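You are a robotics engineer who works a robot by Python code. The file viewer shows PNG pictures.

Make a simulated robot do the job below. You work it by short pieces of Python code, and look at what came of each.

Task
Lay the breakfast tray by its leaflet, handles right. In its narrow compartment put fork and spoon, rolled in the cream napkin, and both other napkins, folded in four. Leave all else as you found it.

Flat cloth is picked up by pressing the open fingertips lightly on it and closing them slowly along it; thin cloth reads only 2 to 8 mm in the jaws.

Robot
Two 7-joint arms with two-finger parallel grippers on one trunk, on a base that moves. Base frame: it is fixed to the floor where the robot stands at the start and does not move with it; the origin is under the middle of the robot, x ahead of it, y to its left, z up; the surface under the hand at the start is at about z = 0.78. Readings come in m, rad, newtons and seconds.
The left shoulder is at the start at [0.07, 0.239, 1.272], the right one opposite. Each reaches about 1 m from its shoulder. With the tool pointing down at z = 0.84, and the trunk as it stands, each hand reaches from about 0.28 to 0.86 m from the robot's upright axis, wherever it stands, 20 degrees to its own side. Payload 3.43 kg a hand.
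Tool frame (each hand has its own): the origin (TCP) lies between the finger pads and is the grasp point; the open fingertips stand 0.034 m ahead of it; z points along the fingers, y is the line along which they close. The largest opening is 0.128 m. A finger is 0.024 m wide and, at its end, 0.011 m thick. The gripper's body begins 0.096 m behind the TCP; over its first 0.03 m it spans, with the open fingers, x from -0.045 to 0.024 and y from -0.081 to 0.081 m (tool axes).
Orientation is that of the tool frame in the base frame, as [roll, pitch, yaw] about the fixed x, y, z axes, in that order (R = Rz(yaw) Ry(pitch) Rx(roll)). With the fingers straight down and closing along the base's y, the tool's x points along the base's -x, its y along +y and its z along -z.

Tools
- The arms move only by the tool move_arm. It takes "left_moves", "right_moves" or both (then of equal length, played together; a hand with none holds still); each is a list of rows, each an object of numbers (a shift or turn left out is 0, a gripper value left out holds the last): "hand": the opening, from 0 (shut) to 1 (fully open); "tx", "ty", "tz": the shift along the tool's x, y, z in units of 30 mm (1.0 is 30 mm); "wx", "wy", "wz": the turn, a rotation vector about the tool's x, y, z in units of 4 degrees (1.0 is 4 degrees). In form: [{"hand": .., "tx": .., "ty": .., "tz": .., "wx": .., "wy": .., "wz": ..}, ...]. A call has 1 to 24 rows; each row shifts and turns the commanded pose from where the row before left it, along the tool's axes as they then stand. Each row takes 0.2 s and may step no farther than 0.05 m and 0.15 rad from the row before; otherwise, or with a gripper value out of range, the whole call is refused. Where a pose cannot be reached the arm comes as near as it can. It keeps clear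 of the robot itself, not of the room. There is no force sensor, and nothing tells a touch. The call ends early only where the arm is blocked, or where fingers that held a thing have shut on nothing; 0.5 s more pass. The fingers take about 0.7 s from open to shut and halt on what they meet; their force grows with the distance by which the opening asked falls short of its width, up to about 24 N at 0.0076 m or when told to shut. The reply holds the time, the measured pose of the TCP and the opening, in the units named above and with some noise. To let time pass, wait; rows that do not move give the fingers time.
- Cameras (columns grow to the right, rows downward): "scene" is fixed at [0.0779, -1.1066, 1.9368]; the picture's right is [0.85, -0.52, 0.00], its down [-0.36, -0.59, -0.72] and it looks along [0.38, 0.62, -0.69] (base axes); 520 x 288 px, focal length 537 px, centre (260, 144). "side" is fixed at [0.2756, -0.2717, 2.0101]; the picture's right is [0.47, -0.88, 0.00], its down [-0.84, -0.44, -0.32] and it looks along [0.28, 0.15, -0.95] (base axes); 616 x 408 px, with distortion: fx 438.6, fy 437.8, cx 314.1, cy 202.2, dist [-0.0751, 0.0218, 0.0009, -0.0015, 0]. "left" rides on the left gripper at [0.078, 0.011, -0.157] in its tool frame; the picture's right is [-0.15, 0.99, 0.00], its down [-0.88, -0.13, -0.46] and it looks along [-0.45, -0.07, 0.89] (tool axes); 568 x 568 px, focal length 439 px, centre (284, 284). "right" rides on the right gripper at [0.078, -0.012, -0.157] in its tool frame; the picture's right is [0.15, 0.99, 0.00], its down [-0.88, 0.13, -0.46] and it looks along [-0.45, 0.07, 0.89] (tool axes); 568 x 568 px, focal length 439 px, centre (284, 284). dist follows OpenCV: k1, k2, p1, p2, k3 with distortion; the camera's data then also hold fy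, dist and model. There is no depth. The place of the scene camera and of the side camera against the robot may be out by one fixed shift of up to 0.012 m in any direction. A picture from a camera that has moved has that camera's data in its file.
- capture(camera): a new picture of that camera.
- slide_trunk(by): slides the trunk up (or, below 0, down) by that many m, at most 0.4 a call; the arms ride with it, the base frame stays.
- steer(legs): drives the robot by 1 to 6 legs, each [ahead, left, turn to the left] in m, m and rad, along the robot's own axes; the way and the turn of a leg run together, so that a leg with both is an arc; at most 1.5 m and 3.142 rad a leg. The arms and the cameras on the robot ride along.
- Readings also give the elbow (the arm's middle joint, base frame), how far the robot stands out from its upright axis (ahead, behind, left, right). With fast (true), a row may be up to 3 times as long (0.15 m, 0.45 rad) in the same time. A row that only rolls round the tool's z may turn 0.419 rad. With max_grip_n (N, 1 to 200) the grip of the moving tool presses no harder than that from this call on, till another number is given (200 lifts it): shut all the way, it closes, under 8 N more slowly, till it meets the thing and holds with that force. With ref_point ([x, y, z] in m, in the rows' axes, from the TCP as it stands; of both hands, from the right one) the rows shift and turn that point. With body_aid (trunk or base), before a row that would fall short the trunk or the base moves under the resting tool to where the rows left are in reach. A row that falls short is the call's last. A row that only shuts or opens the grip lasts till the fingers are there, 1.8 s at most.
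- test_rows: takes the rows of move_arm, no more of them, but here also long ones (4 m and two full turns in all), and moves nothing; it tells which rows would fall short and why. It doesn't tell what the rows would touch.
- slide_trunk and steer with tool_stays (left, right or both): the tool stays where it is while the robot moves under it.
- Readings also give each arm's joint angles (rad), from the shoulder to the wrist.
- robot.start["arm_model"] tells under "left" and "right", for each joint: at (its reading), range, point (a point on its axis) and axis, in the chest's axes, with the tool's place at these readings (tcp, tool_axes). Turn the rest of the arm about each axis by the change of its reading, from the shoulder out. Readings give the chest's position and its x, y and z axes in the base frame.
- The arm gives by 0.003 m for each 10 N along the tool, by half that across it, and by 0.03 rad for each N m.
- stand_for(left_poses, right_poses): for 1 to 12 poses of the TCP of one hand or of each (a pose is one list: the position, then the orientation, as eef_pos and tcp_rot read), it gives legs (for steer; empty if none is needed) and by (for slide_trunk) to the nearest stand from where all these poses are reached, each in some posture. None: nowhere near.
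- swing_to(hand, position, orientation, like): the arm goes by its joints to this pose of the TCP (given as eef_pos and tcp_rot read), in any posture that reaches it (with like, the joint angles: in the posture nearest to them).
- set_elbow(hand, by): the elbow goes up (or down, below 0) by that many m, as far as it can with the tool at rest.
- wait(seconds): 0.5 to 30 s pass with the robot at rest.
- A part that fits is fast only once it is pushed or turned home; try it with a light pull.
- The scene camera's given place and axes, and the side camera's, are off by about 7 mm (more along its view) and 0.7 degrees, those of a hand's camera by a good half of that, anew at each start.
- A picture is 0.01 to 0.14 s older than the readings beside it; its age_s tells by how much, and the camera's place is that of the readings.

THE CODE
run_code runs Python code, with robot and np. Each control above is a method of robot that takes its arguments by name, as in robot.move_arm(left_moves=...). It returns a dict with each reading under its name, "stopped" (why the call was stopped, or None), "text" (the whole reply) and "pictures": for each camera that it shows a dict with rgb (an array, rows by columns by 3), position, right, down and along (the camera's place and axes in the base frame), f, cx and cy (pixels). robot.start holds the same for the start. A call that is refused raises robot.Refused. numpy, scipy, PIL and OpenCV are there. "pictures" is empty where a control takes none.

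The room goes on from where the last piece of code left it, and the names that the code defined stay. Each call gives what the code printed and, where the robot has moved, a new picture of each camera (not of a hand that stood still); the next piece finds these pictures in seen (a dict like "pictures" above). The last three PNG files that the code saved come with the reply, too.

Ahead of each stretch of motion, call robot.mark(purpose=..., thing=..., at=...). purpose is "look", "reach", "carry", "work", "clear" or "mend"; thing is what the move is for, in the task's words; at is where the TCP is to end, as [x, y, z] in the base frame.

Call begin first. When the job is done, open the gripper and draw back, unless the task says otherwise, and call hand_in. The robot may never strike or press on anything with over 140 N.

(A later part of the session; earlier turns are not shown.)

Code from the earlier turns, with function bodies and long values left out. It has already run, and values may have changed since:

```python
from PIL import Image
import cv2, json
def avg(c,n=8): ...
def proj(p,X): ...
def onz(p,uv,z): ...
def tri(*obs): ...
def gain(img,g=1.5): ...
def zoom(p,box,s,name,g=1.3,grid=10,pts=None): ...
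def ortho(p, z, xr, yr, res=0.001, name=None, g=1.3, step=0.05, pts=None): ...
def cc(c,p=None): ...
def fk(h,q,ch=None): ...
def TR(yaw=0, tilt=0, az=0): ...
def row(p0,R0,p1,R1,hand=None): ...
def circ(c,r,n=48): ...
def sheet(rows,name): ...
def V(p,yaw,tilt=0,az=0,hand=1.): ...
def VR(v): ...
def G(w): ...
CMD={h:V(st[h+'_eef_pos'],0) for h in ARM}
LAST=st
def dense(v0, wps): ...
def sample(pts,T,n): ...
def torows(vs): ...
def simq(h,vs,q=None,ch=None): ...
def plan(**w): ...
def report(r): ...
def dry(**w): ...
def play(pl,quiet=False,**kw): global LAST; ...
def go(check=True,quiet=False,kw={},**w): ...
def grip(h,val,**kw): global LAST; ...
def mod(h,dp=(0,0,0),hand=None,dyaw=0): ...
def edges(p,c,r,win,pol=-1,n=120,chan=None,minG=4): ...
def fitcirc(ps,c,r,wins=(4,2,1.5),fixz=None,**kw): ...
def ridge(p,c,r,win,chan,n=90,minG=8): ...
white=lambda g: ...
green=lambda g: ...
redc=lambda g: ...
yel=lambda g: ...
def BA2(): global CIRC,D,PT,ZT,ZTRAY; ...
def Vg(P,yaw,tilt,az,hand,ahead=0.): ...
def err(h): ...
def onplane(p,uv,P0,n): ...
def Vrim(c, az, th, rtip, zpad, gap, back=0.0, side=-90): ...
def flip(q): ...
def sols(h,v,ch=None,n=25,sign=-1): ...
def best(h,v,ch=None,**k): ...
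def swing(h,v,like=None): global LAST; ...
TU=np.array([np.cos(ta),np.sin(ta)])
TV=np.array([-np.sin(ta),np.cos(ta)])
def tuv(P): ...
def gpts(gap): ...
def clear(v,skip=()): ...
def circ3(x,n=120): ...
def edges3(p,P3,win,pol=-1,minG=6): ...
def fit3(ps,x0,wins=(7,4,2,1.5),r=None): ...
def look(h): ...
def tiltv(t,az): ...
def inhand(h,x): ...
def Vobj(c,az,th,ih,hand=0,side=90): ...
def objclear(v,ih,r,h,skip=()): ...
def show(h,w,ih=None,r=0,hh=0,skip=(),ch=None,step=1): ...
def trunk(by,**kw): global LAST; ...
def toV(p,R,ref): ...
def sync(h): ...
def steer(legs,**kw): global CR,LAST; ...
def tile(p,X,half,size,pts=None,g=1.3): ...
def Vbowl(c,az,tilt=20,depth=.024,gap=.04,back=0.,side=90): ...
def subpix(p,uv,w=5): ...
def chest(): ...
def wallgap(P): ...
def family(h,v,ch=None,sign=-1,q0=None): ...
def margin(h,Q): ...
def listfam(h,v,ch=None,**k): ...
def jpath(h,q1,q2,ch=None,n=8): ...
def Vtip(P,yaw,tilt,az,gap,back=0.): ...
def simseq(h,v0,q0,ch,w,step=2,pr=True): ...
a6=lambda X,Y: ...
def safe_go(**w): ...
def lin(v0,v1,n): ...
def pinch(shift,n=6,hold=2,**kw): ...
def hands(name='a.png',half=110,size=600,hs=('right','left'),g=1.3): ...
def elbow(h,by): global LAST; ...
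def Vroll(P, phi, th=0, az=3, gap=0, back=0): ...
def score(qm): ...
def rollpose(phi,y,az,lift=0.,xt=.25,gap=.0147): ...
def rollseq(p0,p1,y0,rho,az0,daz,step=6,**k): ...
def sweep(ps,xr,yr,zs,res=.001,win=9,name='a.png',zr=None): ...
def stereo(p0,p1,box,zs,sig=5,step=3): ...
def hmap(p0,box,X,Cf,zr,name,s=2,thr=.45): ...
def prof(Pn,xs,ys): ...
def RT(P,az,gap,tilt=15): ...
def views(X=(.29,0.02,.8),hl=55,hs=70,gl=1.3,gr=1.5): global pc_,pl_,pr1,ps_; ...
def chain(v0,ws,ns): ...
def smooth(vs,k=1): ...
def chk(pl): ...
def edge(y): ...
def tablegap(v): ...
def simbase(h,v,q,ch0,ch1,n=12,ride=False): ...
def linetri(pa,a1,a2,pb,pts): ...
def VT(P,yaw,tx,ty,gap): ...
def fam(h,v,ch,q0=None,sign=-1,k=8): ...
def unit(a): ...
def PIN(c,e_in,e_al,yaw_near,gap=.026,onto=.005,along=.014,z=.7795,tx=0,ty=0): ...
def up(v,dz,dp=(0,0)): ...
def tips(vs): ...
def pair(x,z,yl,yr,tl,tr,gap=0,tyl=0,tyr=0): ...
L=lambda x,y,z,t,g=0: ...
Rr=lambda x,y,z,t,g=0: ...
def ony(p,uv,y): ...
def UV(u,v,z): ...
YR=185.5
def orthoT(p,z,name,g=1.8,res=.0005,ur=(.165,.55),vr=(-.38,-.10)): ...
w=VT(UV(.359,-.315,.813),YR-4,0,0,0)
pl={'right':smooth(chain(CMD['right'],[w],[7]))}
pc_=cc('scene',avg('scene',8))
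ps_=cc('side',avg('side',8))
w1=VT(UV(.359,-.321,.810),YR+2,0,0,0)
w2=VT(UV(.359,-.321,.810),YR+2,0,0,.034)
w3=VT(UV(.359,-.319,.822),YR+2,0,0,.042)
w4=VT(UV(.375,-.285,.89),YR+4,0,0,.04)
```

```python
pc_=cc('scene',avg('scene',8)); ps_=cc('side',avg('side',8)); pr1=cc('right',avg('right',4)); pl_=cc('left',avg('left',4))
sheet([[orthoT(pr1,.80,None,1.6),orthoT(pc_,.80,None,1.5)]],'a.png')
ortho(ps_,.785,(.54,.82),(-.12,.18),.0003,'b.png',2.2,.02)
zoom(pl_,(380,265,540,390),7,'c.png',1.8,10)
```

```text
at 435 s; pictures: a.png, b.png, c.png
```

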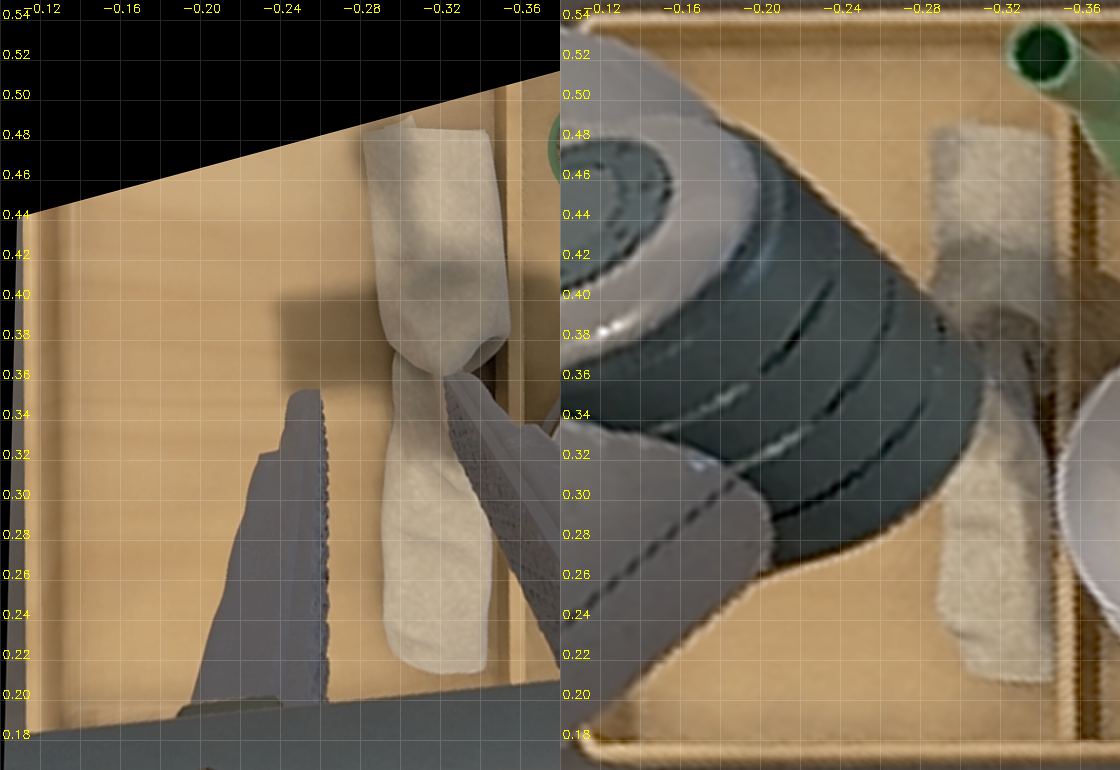

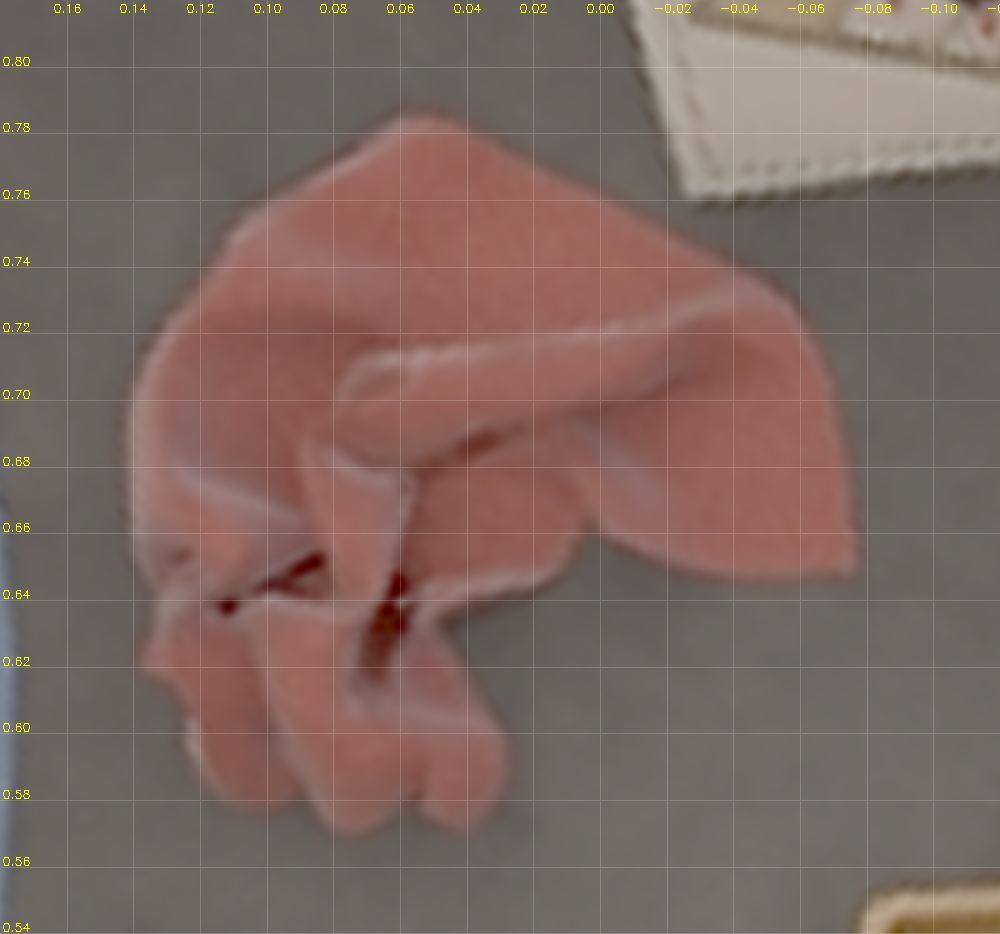

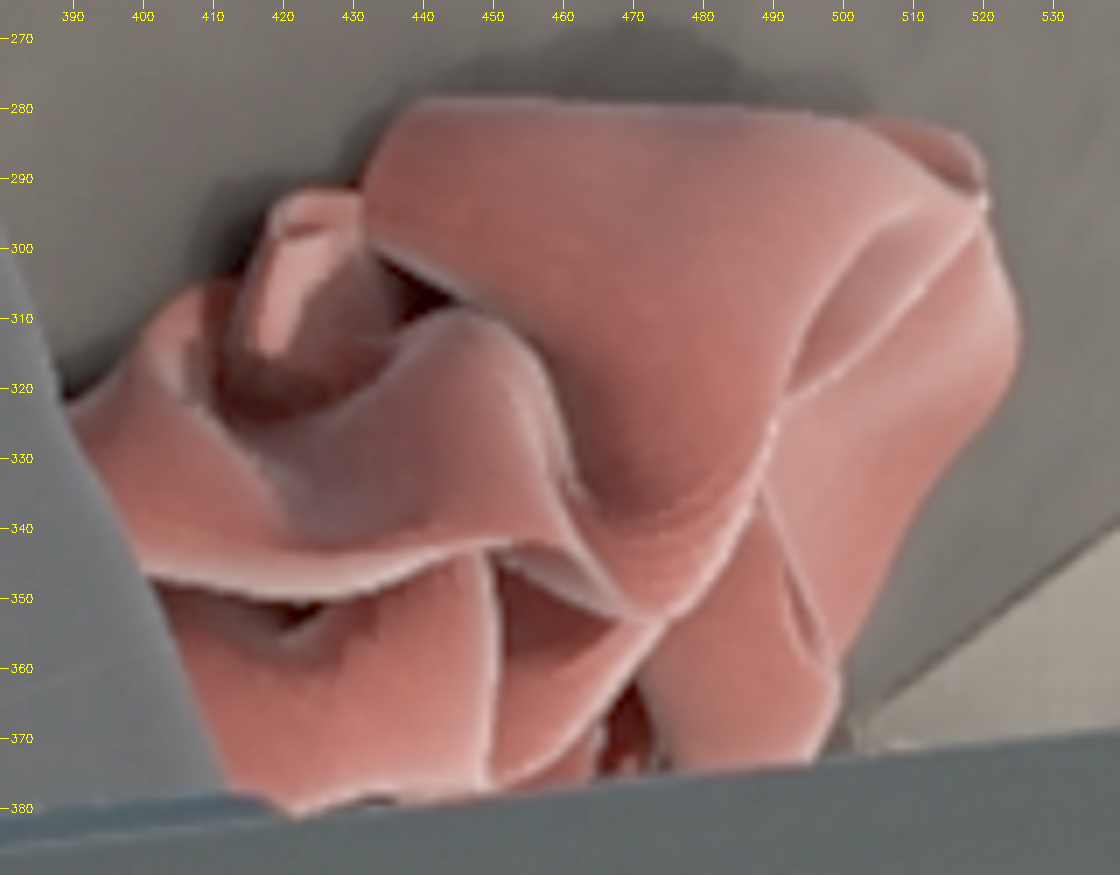

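```python
DX=.13
ch1=chest()+[DX,0,0]; qr=np.array(LAST['right_joint angles']); ql=np.array(LAST['left_joint angles'])
vr=up(CMD['right'],0,(DX,0)); vl=up(CMD['left'],0,(DX,0))
pin=VT((.664,-.061,.7795),270,0,0,.024)
print('right to pinch'); v,q,em,_=simseq('right',vr,qr,ch1,[(up(pin,.05),.2,.02),(pin,.08,0)],step=4); print(em)
top=VT((.57,.0,1.15),270,20,15,0)
print('lift'); v2,q2,em,_=simseq('right',pin,q,ch1,[(VT((.655,-.04,.88),270,10,5,0),.1,.03),(top,.2,0)],step=4); print(em)
print('left grasp')
for P,yaw,tx,ty in [((.57,.06,.87),-90,15,-60),((.57,.06,.87),-70,35,-50)]:
    g=VT(P,yaw,tx,ty,.04); print(clear(g))
    v3,q3,em,wg=simseq('left',vl,ql,ch1,[(up(g,.0,(0,.06)),.2,.02),(g,.08,0)],step=4); print(em,wg)
    v4,q4,em,wg=simseq('left',g,q3,ch1,[(VT((.62,.19,.95),-90,40,-30,0),.15,.05),(VT((.645,.205,1.05),-90,55,0,0),.15,0)],step=4); print(em,wg)
```

```text
right to pinch
[ 0.52 -0.26  0.92] [ 1.26  0.66 -1.74  1.8  -1.91  1.28  1.05] 0.0 elb [ 0.38 -0.55  1.27] wall 1.05
[ 0.58 -0.18  0.9 ] [ 1.27  0.43 -1.78  1.52 -1.84  1.23  0.46] 0.0 elb [ 0.43 -0.46  1.26] wall 0.96
[ 0.63 -0.1   0.88] [ 1.25  0.18 -1.8   1.14 -1.75  1.19 -0.23] 0.0 elb [ 0.45 -0.36  1.24] wall 0.86
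[ 0.66 -0.06  0.83] [ 1.17 -0.04 -1.79  0.7  -1.7   1.14 -0.75] 0.0 elb [ 0.43 -0.26  1.21] wall 0.76
[ 0.66 -0.06  0.81] [ 1.14 -0.07 -1.79  0.62 -1.69  1.12 -0.8 ] 0.0 elb [ 0.43 -0.25  1.2 ] wall 0.75
4.92774434274512e-05
lift
[ 0.66 -0.06  0.81] [ 1.14 -0.07 -1.79  0.62 -1.69  1.12 -0.8 ] 0.0 elb [ 0.43 -0.25  1.2 ] wall 0.75
[ 0.65 -0.05  0.89] [ 1.27  0.1  -1.82  1.12 -1.82  1.08 -0.44] 0.0 elb [ 0.45 -0.32  1.25] wall 0.83
[ 0.62 -0.03  1.01] [ 1.44  0.23 -1.78  1.55 -1.92  1.14 -0.14] 0.0 elb [ 0.46 -0.38  1.32] wall 0.88
[ 0.57 -0.01  1.15] [ 1.61  0.29 -1.67  1.86 -1.9   1.24  0.07] 0.0 elb [ 0.46 -0.4   1.4 ] wall 0.91
[ 0.56 -0.01  1.18] [ 1.66  0.3  -1.64  1.91 -1.88  1.27  0.11] 0.0 elb [ 0.46 -0.41  1.42] wall 0.91
8.839880377904871e-05
left grasp
('rim3', 144.7, 'zf', 0.8542, 'zb', 0.8621)
[0.56 0.26 0.9 ] [ 0.16  0.42 -0.13  1.92  0.34 -1.48 -1.32] 0.0 elb [0.13 0.34 1.  ] wall 0.15
[0.56 0.2  0.89] [ 0.2   0.38  0.01  1.71  0.91 -1.47 -1.47] 0.0 elb [0.15 0.32 1.  ] wall 0.16
[0.56 0.13 0.89] [ 0.26  0.27  0.08  1.39  1.31 -1.52 -1.67] 0.0 elb [0.18 0.28 0.99] wall 0.2
[0.56 0.09 0.89] [ 0.25  0.21  0.04  1.44  1.26 -1.48 -1.62] 0.0 elb [0.18 0.26 0.99] wall 0.23
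3.0159123195341048e-05 0.14796170197311898
[0.56 0.09 0.89] [ 0.25  0.21  0.04  1.44  1.26 -1.48 -1.62] 0.0 elb [0.18 0.26 0.99] wall 0.23
[0.59 0.18 0.95] [ 0.19  0.32  0.07  1.81  0.93 -1.36 -1.49] 0.0 elb [0.15 0.3  0.99] wall 0.18
[0.61 0.21 1.05] [ 0.23  0.31 -0.06  2.12  0.32 -1.39 -1.33] 0.0 elb [0.16 0.29 0.99] wall 0.19
[0.62 0.2  1.07] [ 0.25  0.29 -0.12  2.16  0.14 -1.42 -1.31] 0.0 elb [0.17 0.28 0.99] wall 0.2
2.3751652661000324e-05 0.17702934996683217
('rim3', 135.0, 'zf', 0.854, 'zb', 0.8649)
[0.56 0.26 0.9 ] [ 0.16  0.42 -0.13  1.92  0.34 -1.48 -1.32] 0.0 elb [0.13 0.34 1.  ] wall 0.15
[0.56 0.2  0.89] [ 0.09  0.31  0.05  1.84  0.76 -1.33 -1.33] 0.0 elb [0.11 0.3  0.98] wall 0.18
[0.55 0.13 0.89] [ 0.07  0.19  0.14  1.68  1.13 -1.26 -1.4 ] 0.0 elb [0.1  0.25 0.97] wall 0.23
[0.55 0.08 0.89] [ 0.06  0.13  0.09  1.71  1.05 -1.23 -1.36] 0.0 elb [0.1  0.22 0.96] wall 0.26
3.0159123195341048e-05 0.14796170197311898
[0.55 0.08 0.89] [ 0.06  0.13  0.09  1.71  1.05 -1.23 -1.36] 0.0 elb [0.1  0.22 0.96] wall 0.26
[0.59 0.17 0.95] [ 0.14  0.3   0.07  1.85  0.89 -1.28 -1.42] 0.0 elb [0.13 0.29 0.98] wall 0.19
[0.61 0.21 1.05] [ 0.23  0.32 -0.08  2.12  0.32 -1.39 -1.31] 0.0 elb [0.16 0.3  0.99] wall 0.19
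[0.62 0.2  1.07] [ 0.25  0.3  -0.14  2.16  0.14 -1.42 -1.29] 0.0 elb [0.17 0.29 0.99] wall 0.2
2.4476116006518567e-05 0.17212614473488863
at 435 s; pictures: none, as the robot has not moved
```

```python
hov=VT((.664,-.0625,.808),270,0,0,.024)
robot.mark(purpose='reach',thing='red napkin',at=[float(a) for a in hov[:3]])
steer([[.13,0,0]])
print(CMD)
pl=plan(right=[(up(hov,.035,(-.012,-.012)),.2,.02),(hov,.1,0)])
if chk(pl):
    play(pl)
    views((.66,0,.79),hl=50,hs=50)
```

```text
left [0.5643 0.2655 0.9038] err mm [0. 0. 0.] deg [-0.  0.  0.] gap 0.0258 q [ 0.16  0.42 -0.12  1.92  0.35 -1.48 -1.33] elb [0.13, 0.337, 0.999]
right [ 0.5232 -0.2587  0.9233] err mm [0. 0. 0.] deg [0. 0. 0.] gap 0.0409 q [ 1.26  0.66 -1.74  1.81 -1.91  1.29  1.06] elb [0.381, -0.549, 1.267]
t 437.0 chest [-0.0243, -0.0748, 1.3816] stopped None
[-0.0329, -0.0727, 0.01] [0.65, 0.3, 0.49, 0.55]
{'left': array([  0.5643    ,   0.2655    ,   0.9038    , -90.2175135 ,
        29.88484232,  -0.11345317,   0.203125  ]), 'right': array([ 5.23200000e-01, -2.58700000e-01,  9.23300000e-01,  1.89682987e+02,
        3.46222585e-02, -2.02911324e-01,  3.12500000e-01])}
every row is in reach
right ik 0.0 q [ 1.19 -0.02 -1.79  0.76 -1.69  1.16 -0.72] dq 0.19 wall 0.775 step 0.024 0.136 ('rim0', 58.2, 'zf', 0.8643, 'zb', 0.9923) zb 0.938
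left [0.5633 0.2662 0.9041] err mm [-1.   0.7  0.3] deg [-0.1 -0.1  0. ] gap 0.0258 q [ 0.16  0.42 -0.13  1.93  0.35 -1.48 -1.32] elb [0.13, 0.337, 0.999]
right [ 0.6633 -0.0619  0.8427] err mm [-0.7  0.6  0.7] deg [-0.1 -0.  -0.1] gap 0.0258 q [ 1.19 -0.01 -1.77  0.79 -1.72  1.17 -0.7 ] elb [0.436, -0.278, 1.218]
t 440.0 chest [-0.0252, -0.0732, 1.3816] stopped None
at 440 s; pictures: scene, right, left, side, a.png
```

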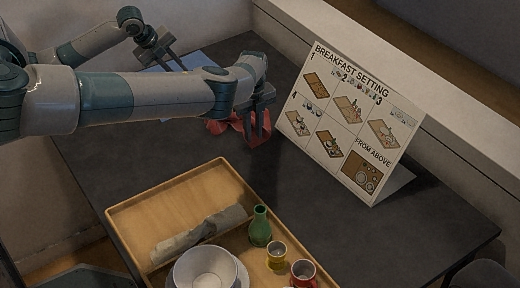

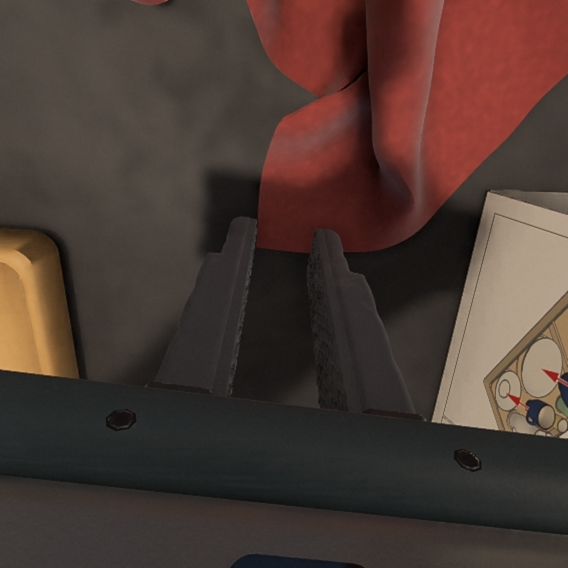

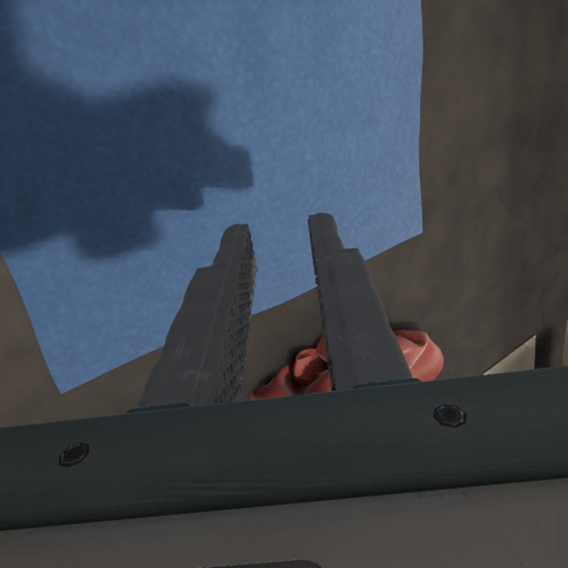

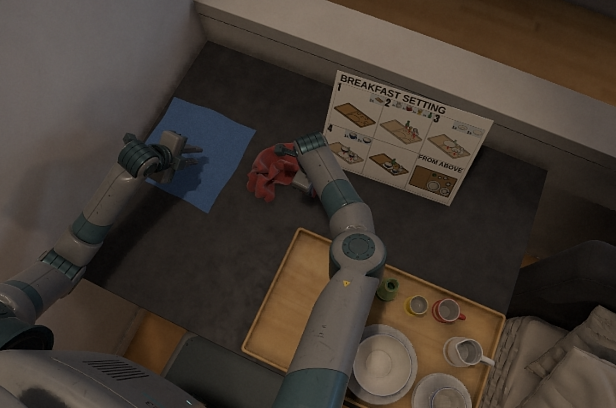

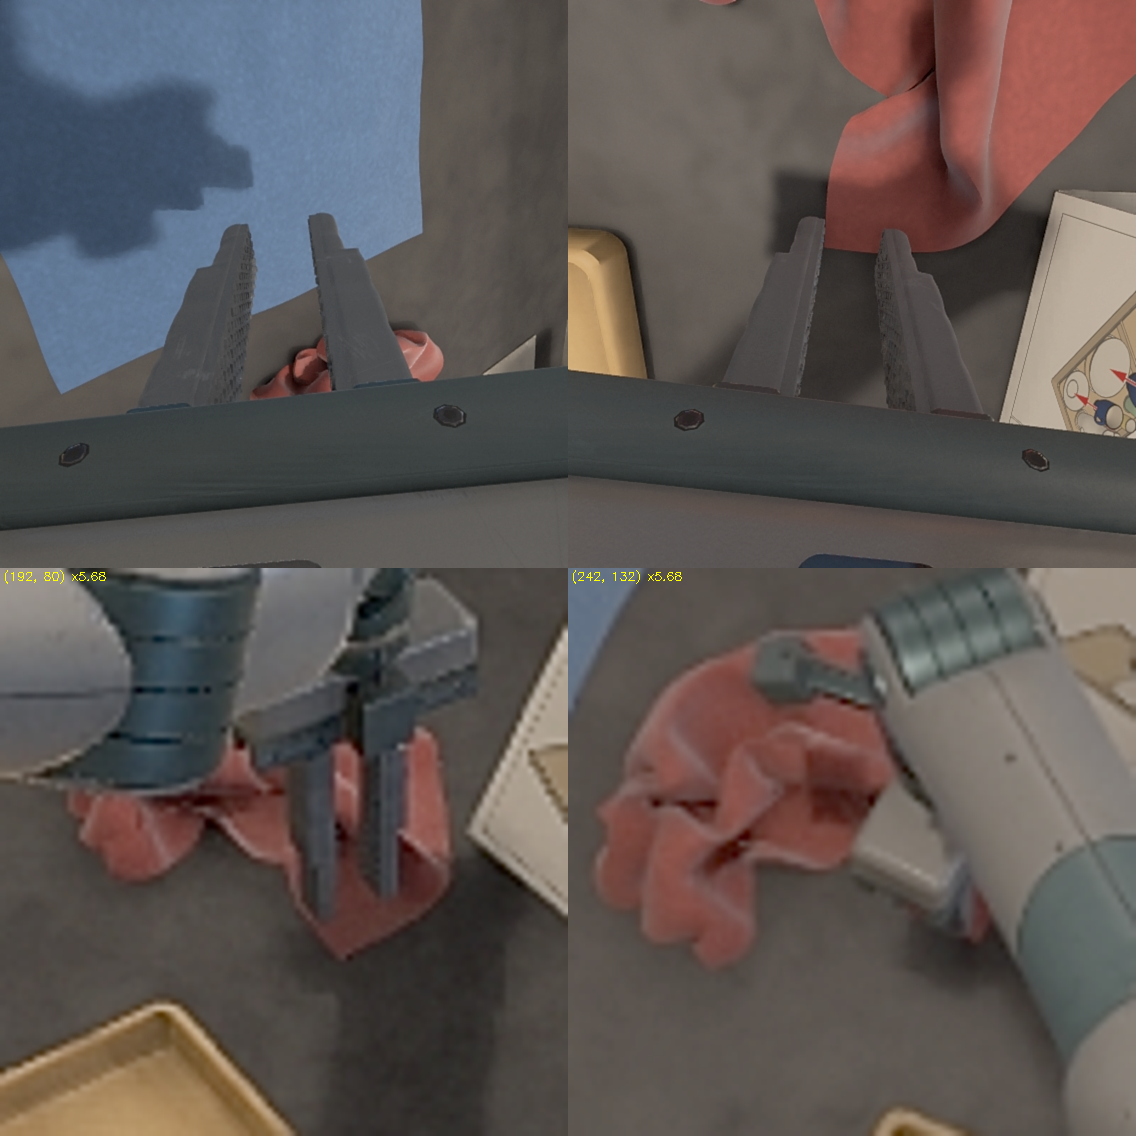

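```python
for uv in [(256,246),(259,190),(268,150),(280,121),(300,252),(360,251),(400,241)]: print(uv,onz(pr1,uv,.779).round(4))
print(tri((pr1,(256,246)),(pc_,(192+341/5.68,80+(959-568)/5.68))))
```

```text
(256, 246) [ 0.6515 -0.0756  0.779 ]
(259, 190) [ 0.6492 -0.0448  0.779 ]
(268, 150) [ 0.651  -0.0245  0.779 ]
(280, 121) [ 0.6548 -0.0104  0.779 ]
(300, 252) [ 0.6757 -0.0754  0.779 ]
(360, 251) [ 0.7078 -0.0698  0.779 ]
(400, 241) [ 0.7278 -0.0608  0.779 ]
(array([ 0.65170133, -0.07636262,  0.7773913 ]), [array([0.3, 0.2]), array([-0.1,  0. ])])
at 440 s; pictures: none, as the robot has not moved
```

```python
def setpinch(targets,shifts,nd=3,n=6,**kw):
    pl={}
    for h,a in targets.items():
        a2=a.copy(); a2[:3]+=shifts[h]; a2[6]=0
        pl[h]=np.vstack([lin(CMD[h],a,nd),a,lin(a,a2,n)[1:],a2,a2])
    return play(pl,**kw)
a=VT((.667,-.0625,.7795),270,0,0,.024)
robot.mark(purpose='reach',thing='red napkin',at=[float(x) for x in a[:3]])
setpinch({'right':a},{'right':np.array([.010,0,0])},nd=4,max_grip_n=8)
hands(hs=('right',))
```

```text
left [0.5631 0.2662 0.9041] err mm [-1.2  0.7  0.3] deg [-0.1 -0.1  0. ] gap 0.0258 q [ 0.16  0.42 -0.13  1.93  0.35 -1.48 -1.32] elb [0.13, 0.337, 0.999]
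right [ 0.6776 -0.0612  0.8155] err mm [0.6 1.3 2. ] deg [-0.2  0.3 -0.1] gap 0.0008 q [ 1.14 -0.12 -1.75  0.5  -1.68  1.14 -0.88] elb [0.42, -0.23, 1.199]
t 442.6 chest [-0.026, -0.0731, 1.3816] stopped None
at 443 s; pictures: scene, right, side, a.png
```

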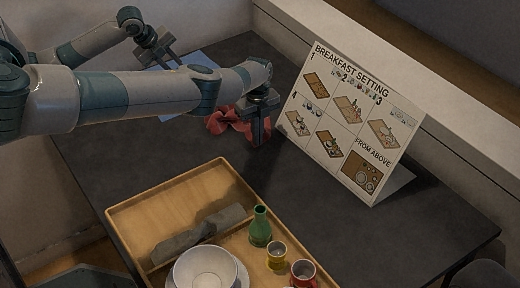

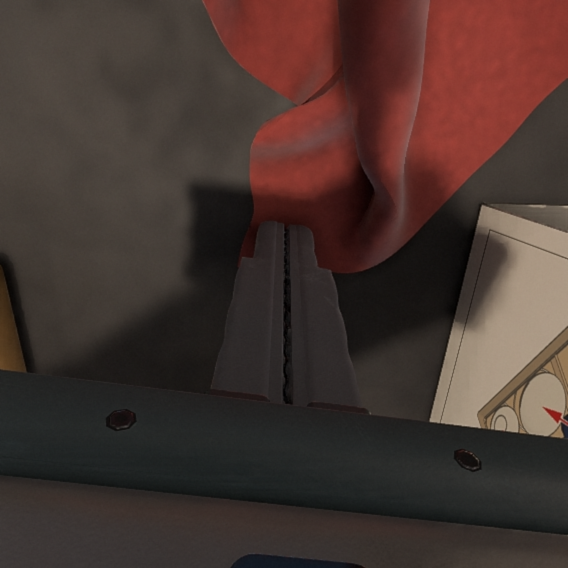

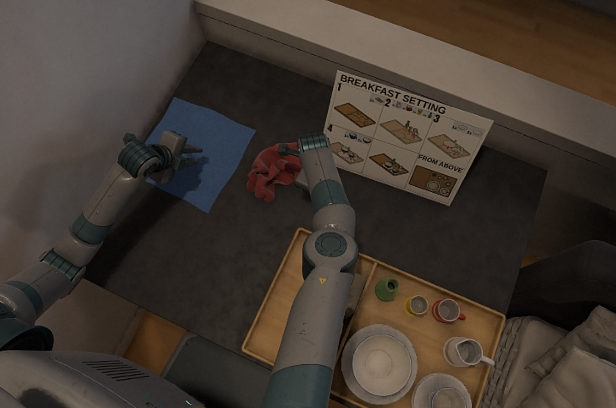

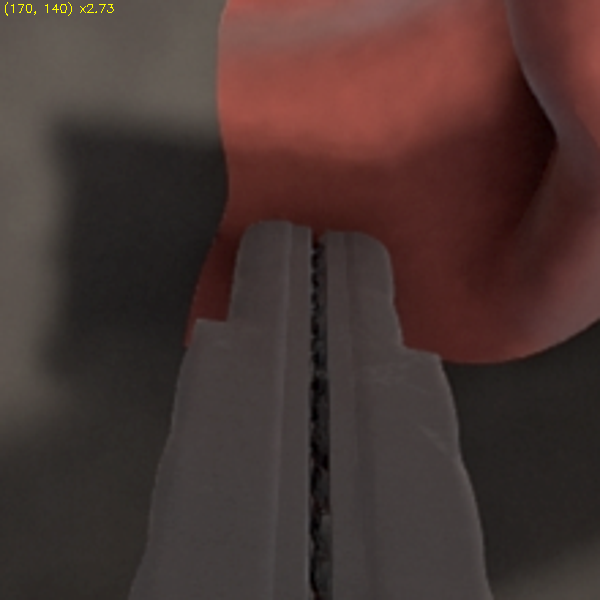

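```python
pr1=cc('right',avg('right',3)); pc_=cc('scene',avg('scene',5))
for uv in [(240,257),(252,215),(250,170),(254,140),(330,271),(360,270),(385,258),(372,225)]: print(uv,onz(pr1,uv,.779).round(4))
zoom(pr1,(200,100,440,300),4,'b.png',2.2,20)
zoom(pc_,(230,115,285,160),16,'c.png',2,5)
```

```text
(240, 257) [ 0.659  -0.0706  0.779 ]
(252, 215) [ 0.6621 -0.0488  0.779 ]
(250, 170) [ 0.6588 -0.0286  0.779 ]
(254, 140) [ 0.659  -0.0158  0.779 ]
(330, 271) [ 0.7032 -0.0712  0.779 ]
(360, 270) [ 0.7176 -0.0684  0.779 ]
(385, 258) [ 0.7279 -0.0603  0.779 ]
(372, 225) [ 0.7177 -0.045   0.779 ]
at 443 s; pictures: b.png, c.png
```

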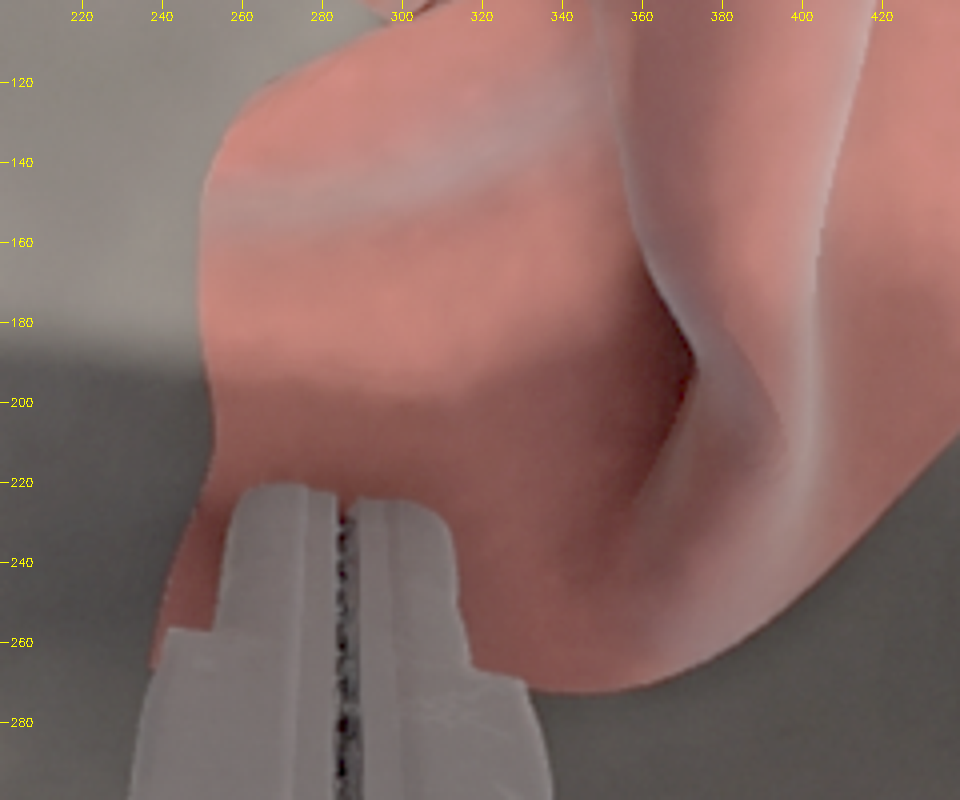

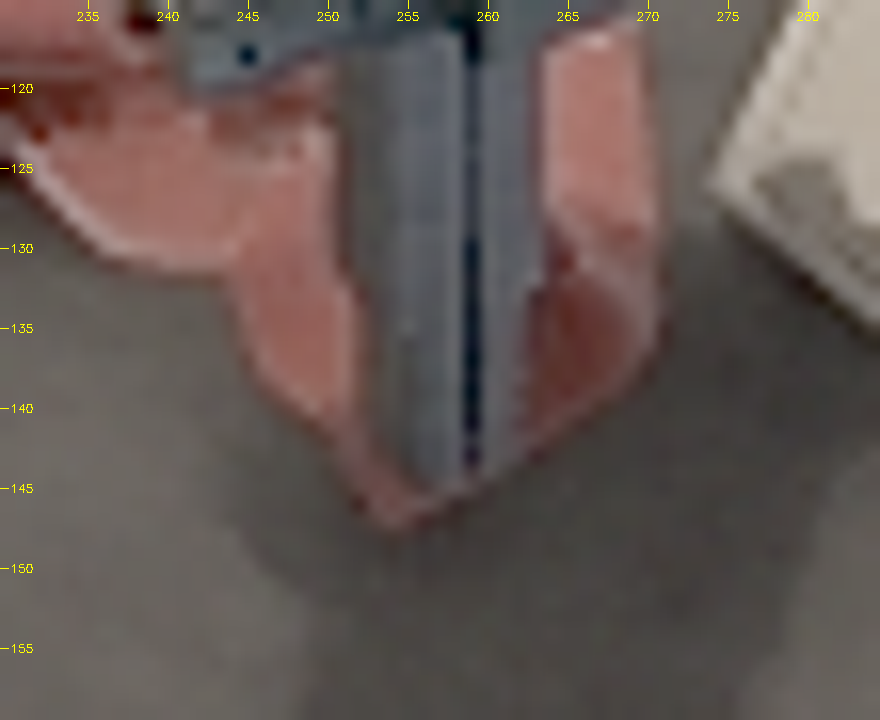

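```python
u0=VT((.678,-.0625,.788),270,0,0,0); u1=VT((.682,-.061,.789),270,0,0,.036); a=VT((.6825,-.061,.7785),270,0,0,.036); a2=VT((.6825,-.061,.7785),270,0,0,0)
pl={'right':np.vstack([chain(CMD['right'],[u0,u1,u1,a,a],[1,2,1,3,1]),lin(a,a2,8)[1:],a2,a2])}
if chk(pl):
    robot.mark(purpose='mend',thing='red napkin',at=[float(x) for x in a[:3]])
    play(pl,max_grip_n=8)
    hands(hs=('right',))
```

```text
every row is in reach
right ik 0.0002 q [ 1.12 -0.18 -1.73  0.35 -1.66  1.13 -0.98] dq 0.04 wall 0.705 step 0.009 0.0 ('rim0', 100.8, 'zf', 0.7805, 'zb', 0.9085) zb 0.9085
left [0.563  0.2662 0.9043] err mm [-1.3  0.7  0.5] deg [-0.1 -0.1  0. ] gap 0.0258 q [ 0.16  0.42 -0.13  1.92  0.35 -1.48 -1.32] elb [0.13, 0.337, 0.999]
right [ 0.6844 -0.0591  0.8155] err mm [1.9 1.9 3. ] deg [-0.1 -0.1  0.1] gap 0.0023 q [ 1.13 -0.16 -1.74  0.4  -1.67  1.13 -0.95] elb [0.415, -0.212, 1.198]
t 449.3 chest [-0.0263, -0.0732, 1.3816] stopped None
at 449 s; pictures: scene, right, side, a.png
```

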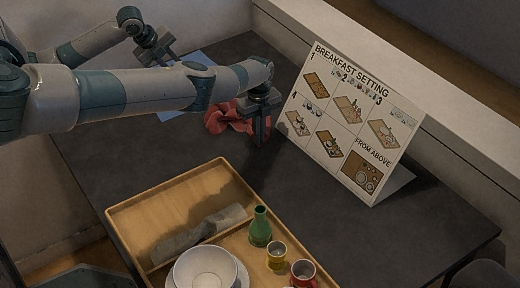

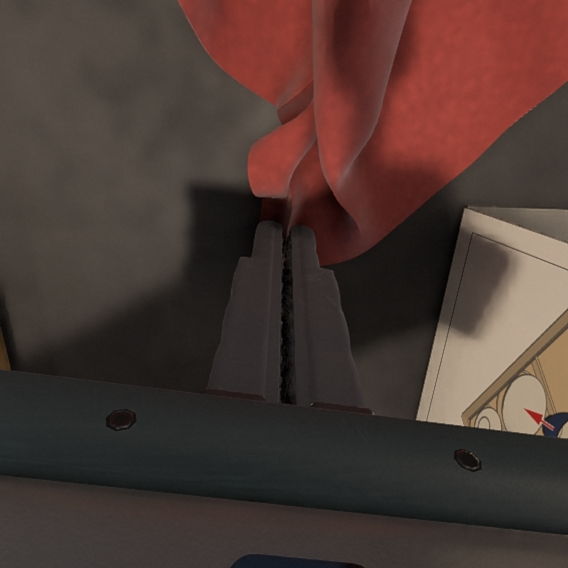

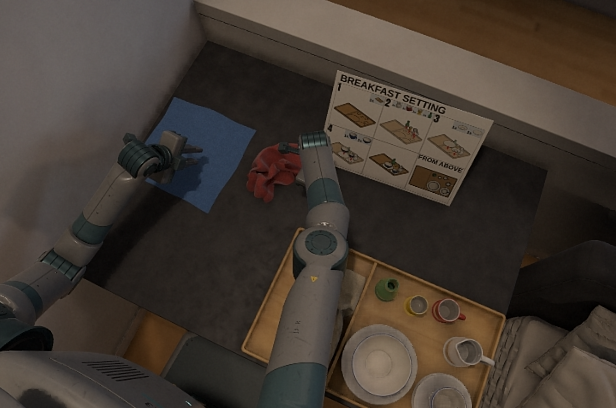

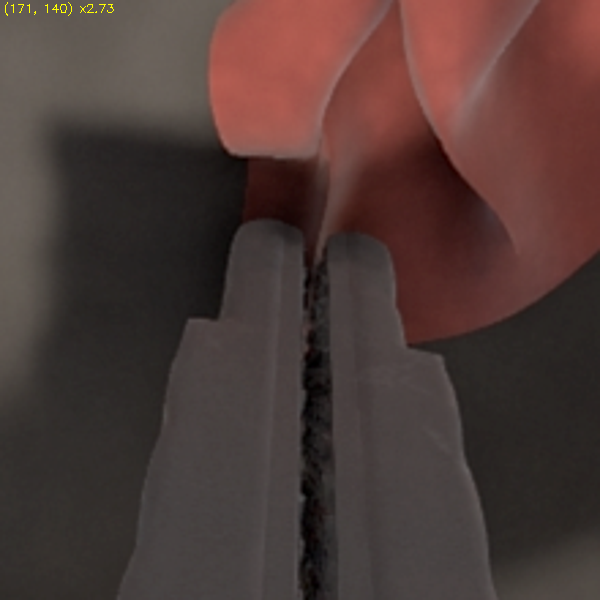

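```python
top=VT((.56,-.02,1.19),270,22,18,0)
lv=VT((.55,.20,.93),-80,25,-55,.04)
pl=plan(right=[(VT((.668,-.045,.86),270,8,5,0),.1,.03),(VT((.62,-.01,1.0),270,16,12,0),.18,.06),(top,.18,0)],left=[(lv,.1,0)])
print(len(pl['right']))
if chk(pl):
    robot.mark(purpose='work',thing='red napkin',at=[float(x) for x in top[:3]])
    play(pl,max_grip_n=8)
    views((.56,0,.98),hl=90,hs=80)
```

```text
15
every row is in reach
right ik 0.0001 q [ 1.69  0.38 -1.58  2.01 -1.87  1.27  0.13] dq 0.31 wall 0.704 step 0.035 0.045 ('rim3', 117.8, 'zf', 0.7988, 'zb', 0.9243) zb 0.9085
left ik 0.0001 q [ 0.16  0.36  0.25  1.62  1.34 -1.55 -1.47] dq 0.08 wall 0.141 step 0.005 0.072 ('wall', 50.8, 'zf', 0.9143, 'zb', 0.9272) zb 0.9272
left [0.5368 0.2275 0.9474] err mm [-1.   0.6  0.6] deg [-0.1 -0.1  0. ] gap 0.0409 q [ 0.15  0.37  0.26  1.64  1.35 -1.55 -1.47] elb [0.128, 0.328, 0.995]
right [ 0.5463 -0.0302  1.2204] err mm [-1.2  0.   0.5] deg [-0.2 -0.1  0.1] gap 0.0023 q [ 1.7   0.38 -1.58  2.02 -1.87  1.28  0.14] elb [0.448, -0.44, 1.433]
t 453.4 chest [-0.0255, -0.0737, 1.3815] stopped None
at 454 s; pictures: scene, right, left, side, a.png
```

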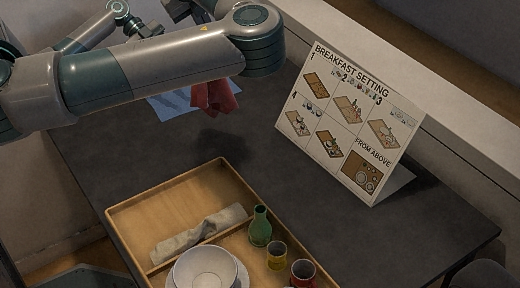

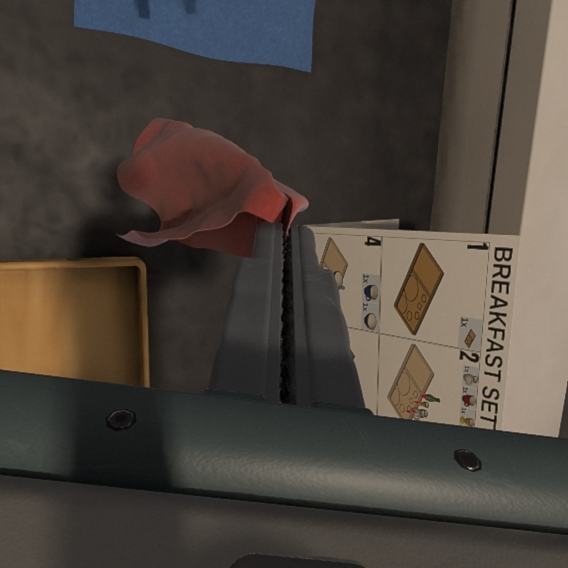

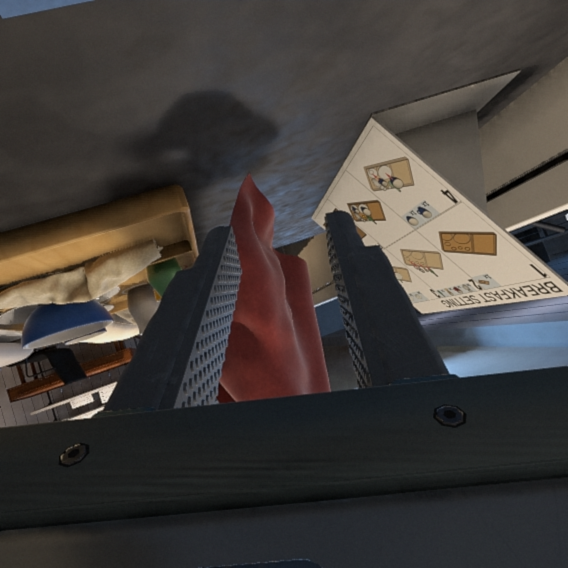

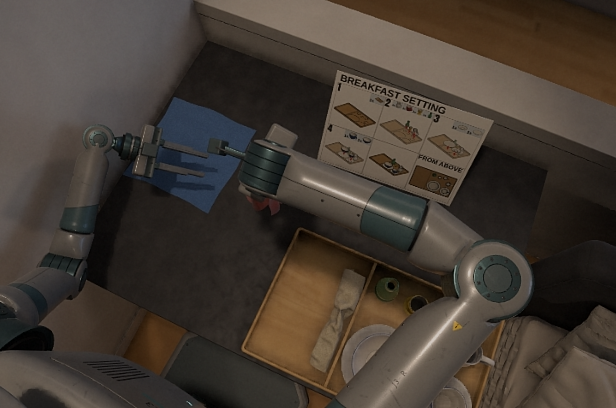

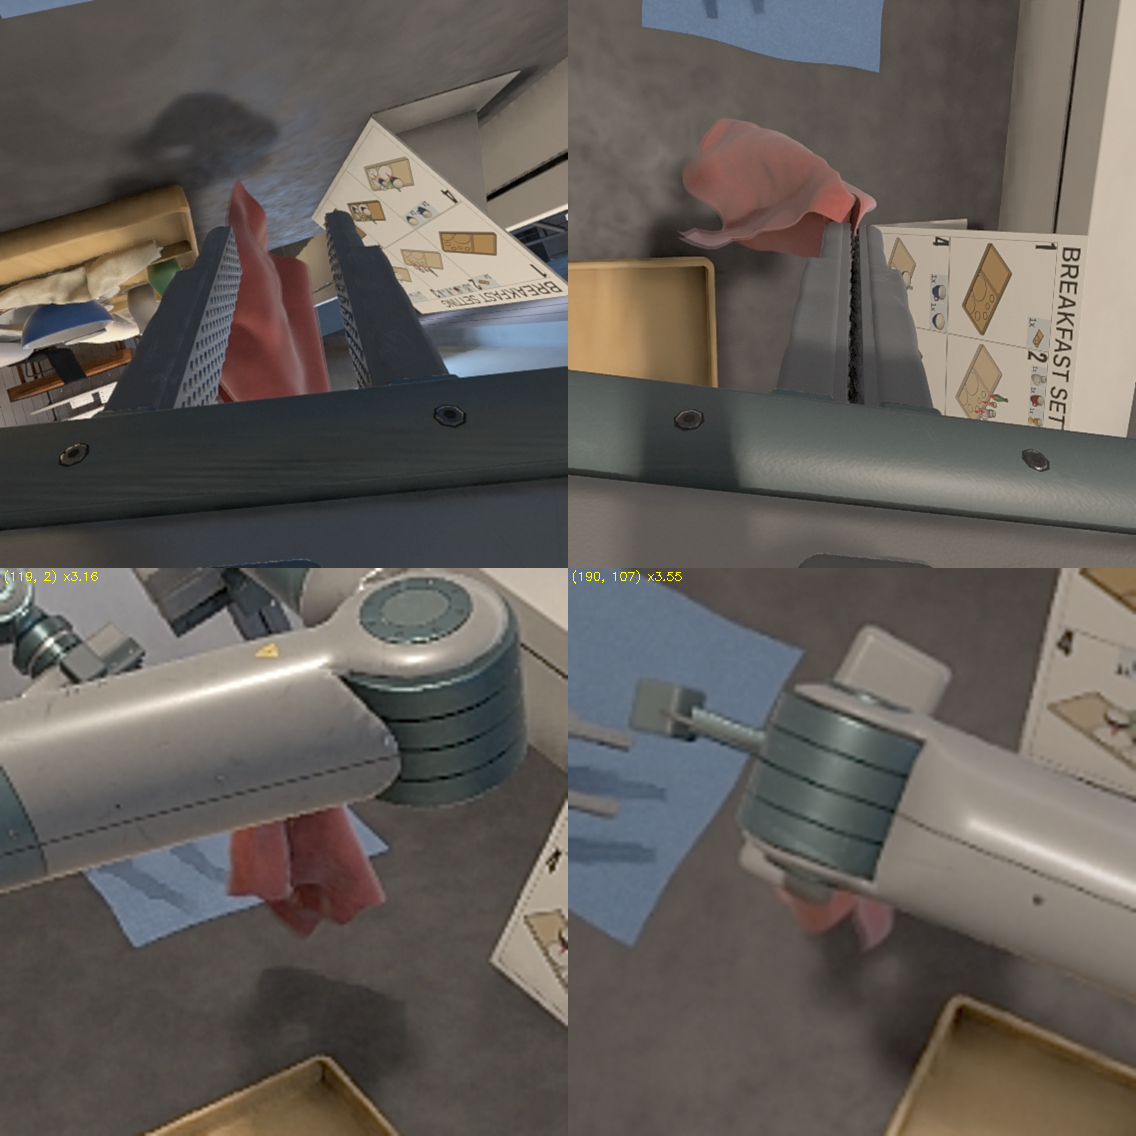

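```python
import time
time.sleep(2.5)
views((.56,0,.98),hl=90,hs=80)
zoom(pr1,(100,100,330,280),4.5,'a.png',2.2,20)
zoom(pc_,(180,70,250,130),14,'b.png',2.2,10)
zoom(pl_,(190,160,370,420),4,'c.png',2.2,20)
```

```text
at 458 s; pictures: a.png, b.png, c.png
```

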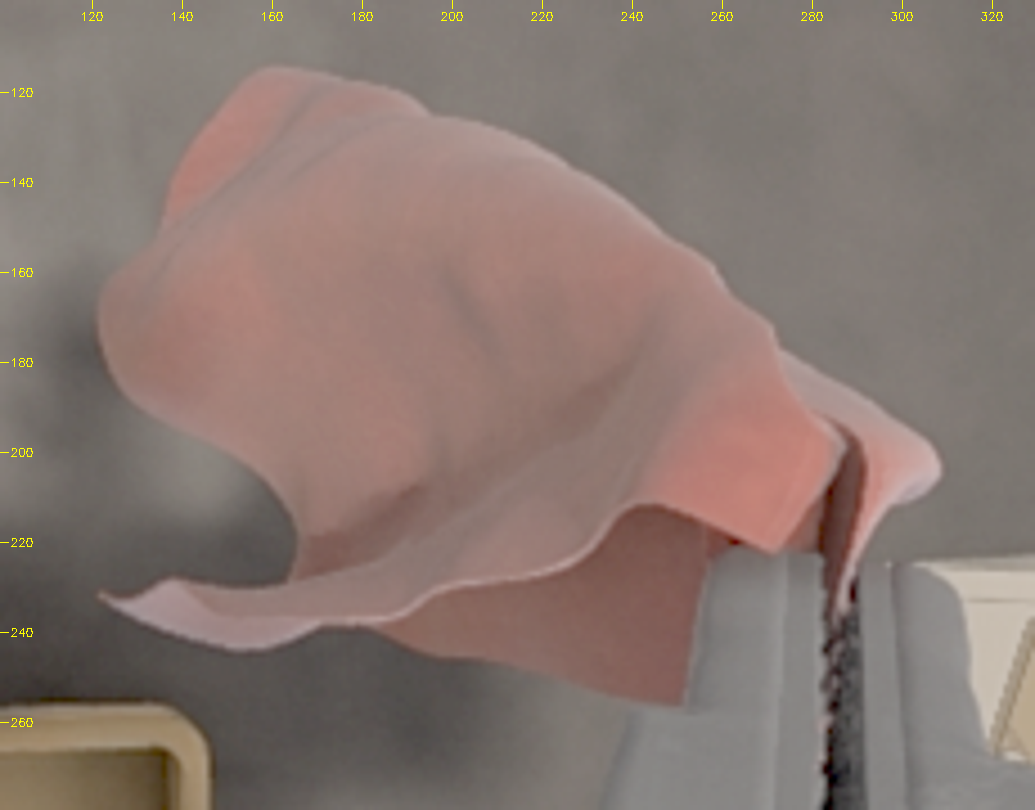

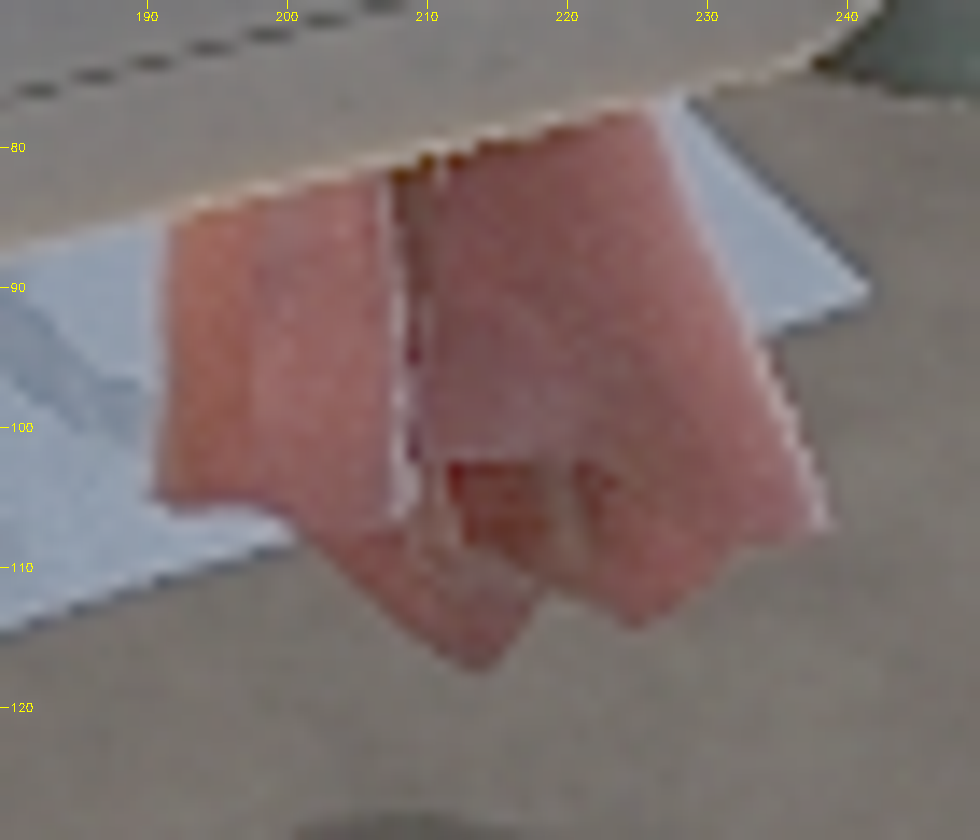

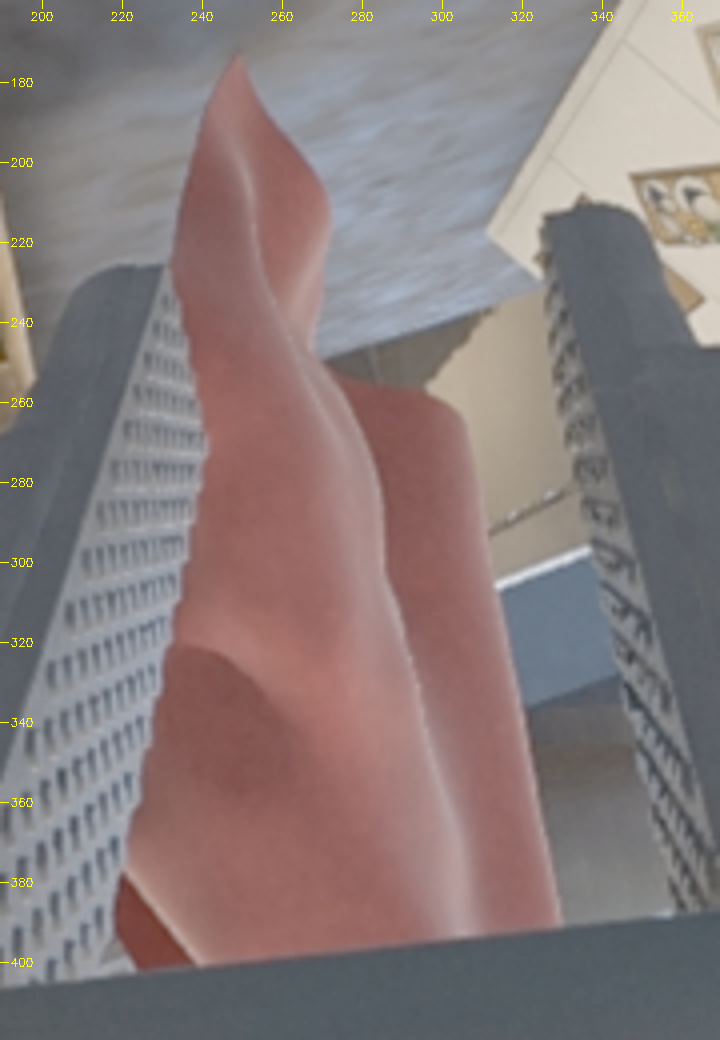

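```python
zoom(ps_,(240,185,290,225),18,'b.png',2.6,5)
print('B',tri((pr1,(122,232)),(pc_,(207.5,107)),(ps_,(273.7,214))))
print('B2',tri((pr1,(122,232)),(ps_,(273.7,214))))
print('C',tri((pl_,(249,173)),(pc_,(213.5,117.3))))
print('fold',tri((pr1,(122,172)),(pc_,(190.5,105))))
print('r fold',tri((pl_,(305,262)),(pc_,(238.5,107))))
E=linetri(pc_,(207,83),(208.5,104),pr1,[(243,211),(228,222),(210,228),(190,236),(170,239),(150,244),(135,239),(122,232)])
print(E.round(3))
```

```text
B (array([ 0.51434182, -0.03959711,  0.96943899]), [array([10.1,  4.7]), array([-5.8,  1.6]), array([ 1.8, -2.4])])
B2 (array([ 0.50729281, -0.03696457,  0.9630635 ]), [array([1.1, 0.6]), array([-0.3,  0.3])])
C (array([0.58717303, 0.04775254, 0.8412291 ]), [array([-0.7, -0.2]), array([ 0.1, -0.1])])
fold (array([0.50513907, 0.01622319, 0.94651821]), [array([-1.1, -0.5]), array([ 0.3, -0.1])])
r fold (array([ 0.63370797, -0.03028377,  0.91782924]), [array([0.5, 0.2]), array([-0.1,  0.1])])
[[ 0.552 -0.006  1.15 ]
 [ 0.549 -0.013  1.135]
 [ 0.546 -0.019  1.108]
 [ 0.542 -0.027  1.072]
 [ 0.538 -0.035  1.02 ]
 [ 0.532 -0.047  0.952]
 [ 0.529 -0.052  0.856]
 [ 0.526 -0.057  0.721]]
at 458 s; pictures: b.png
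```

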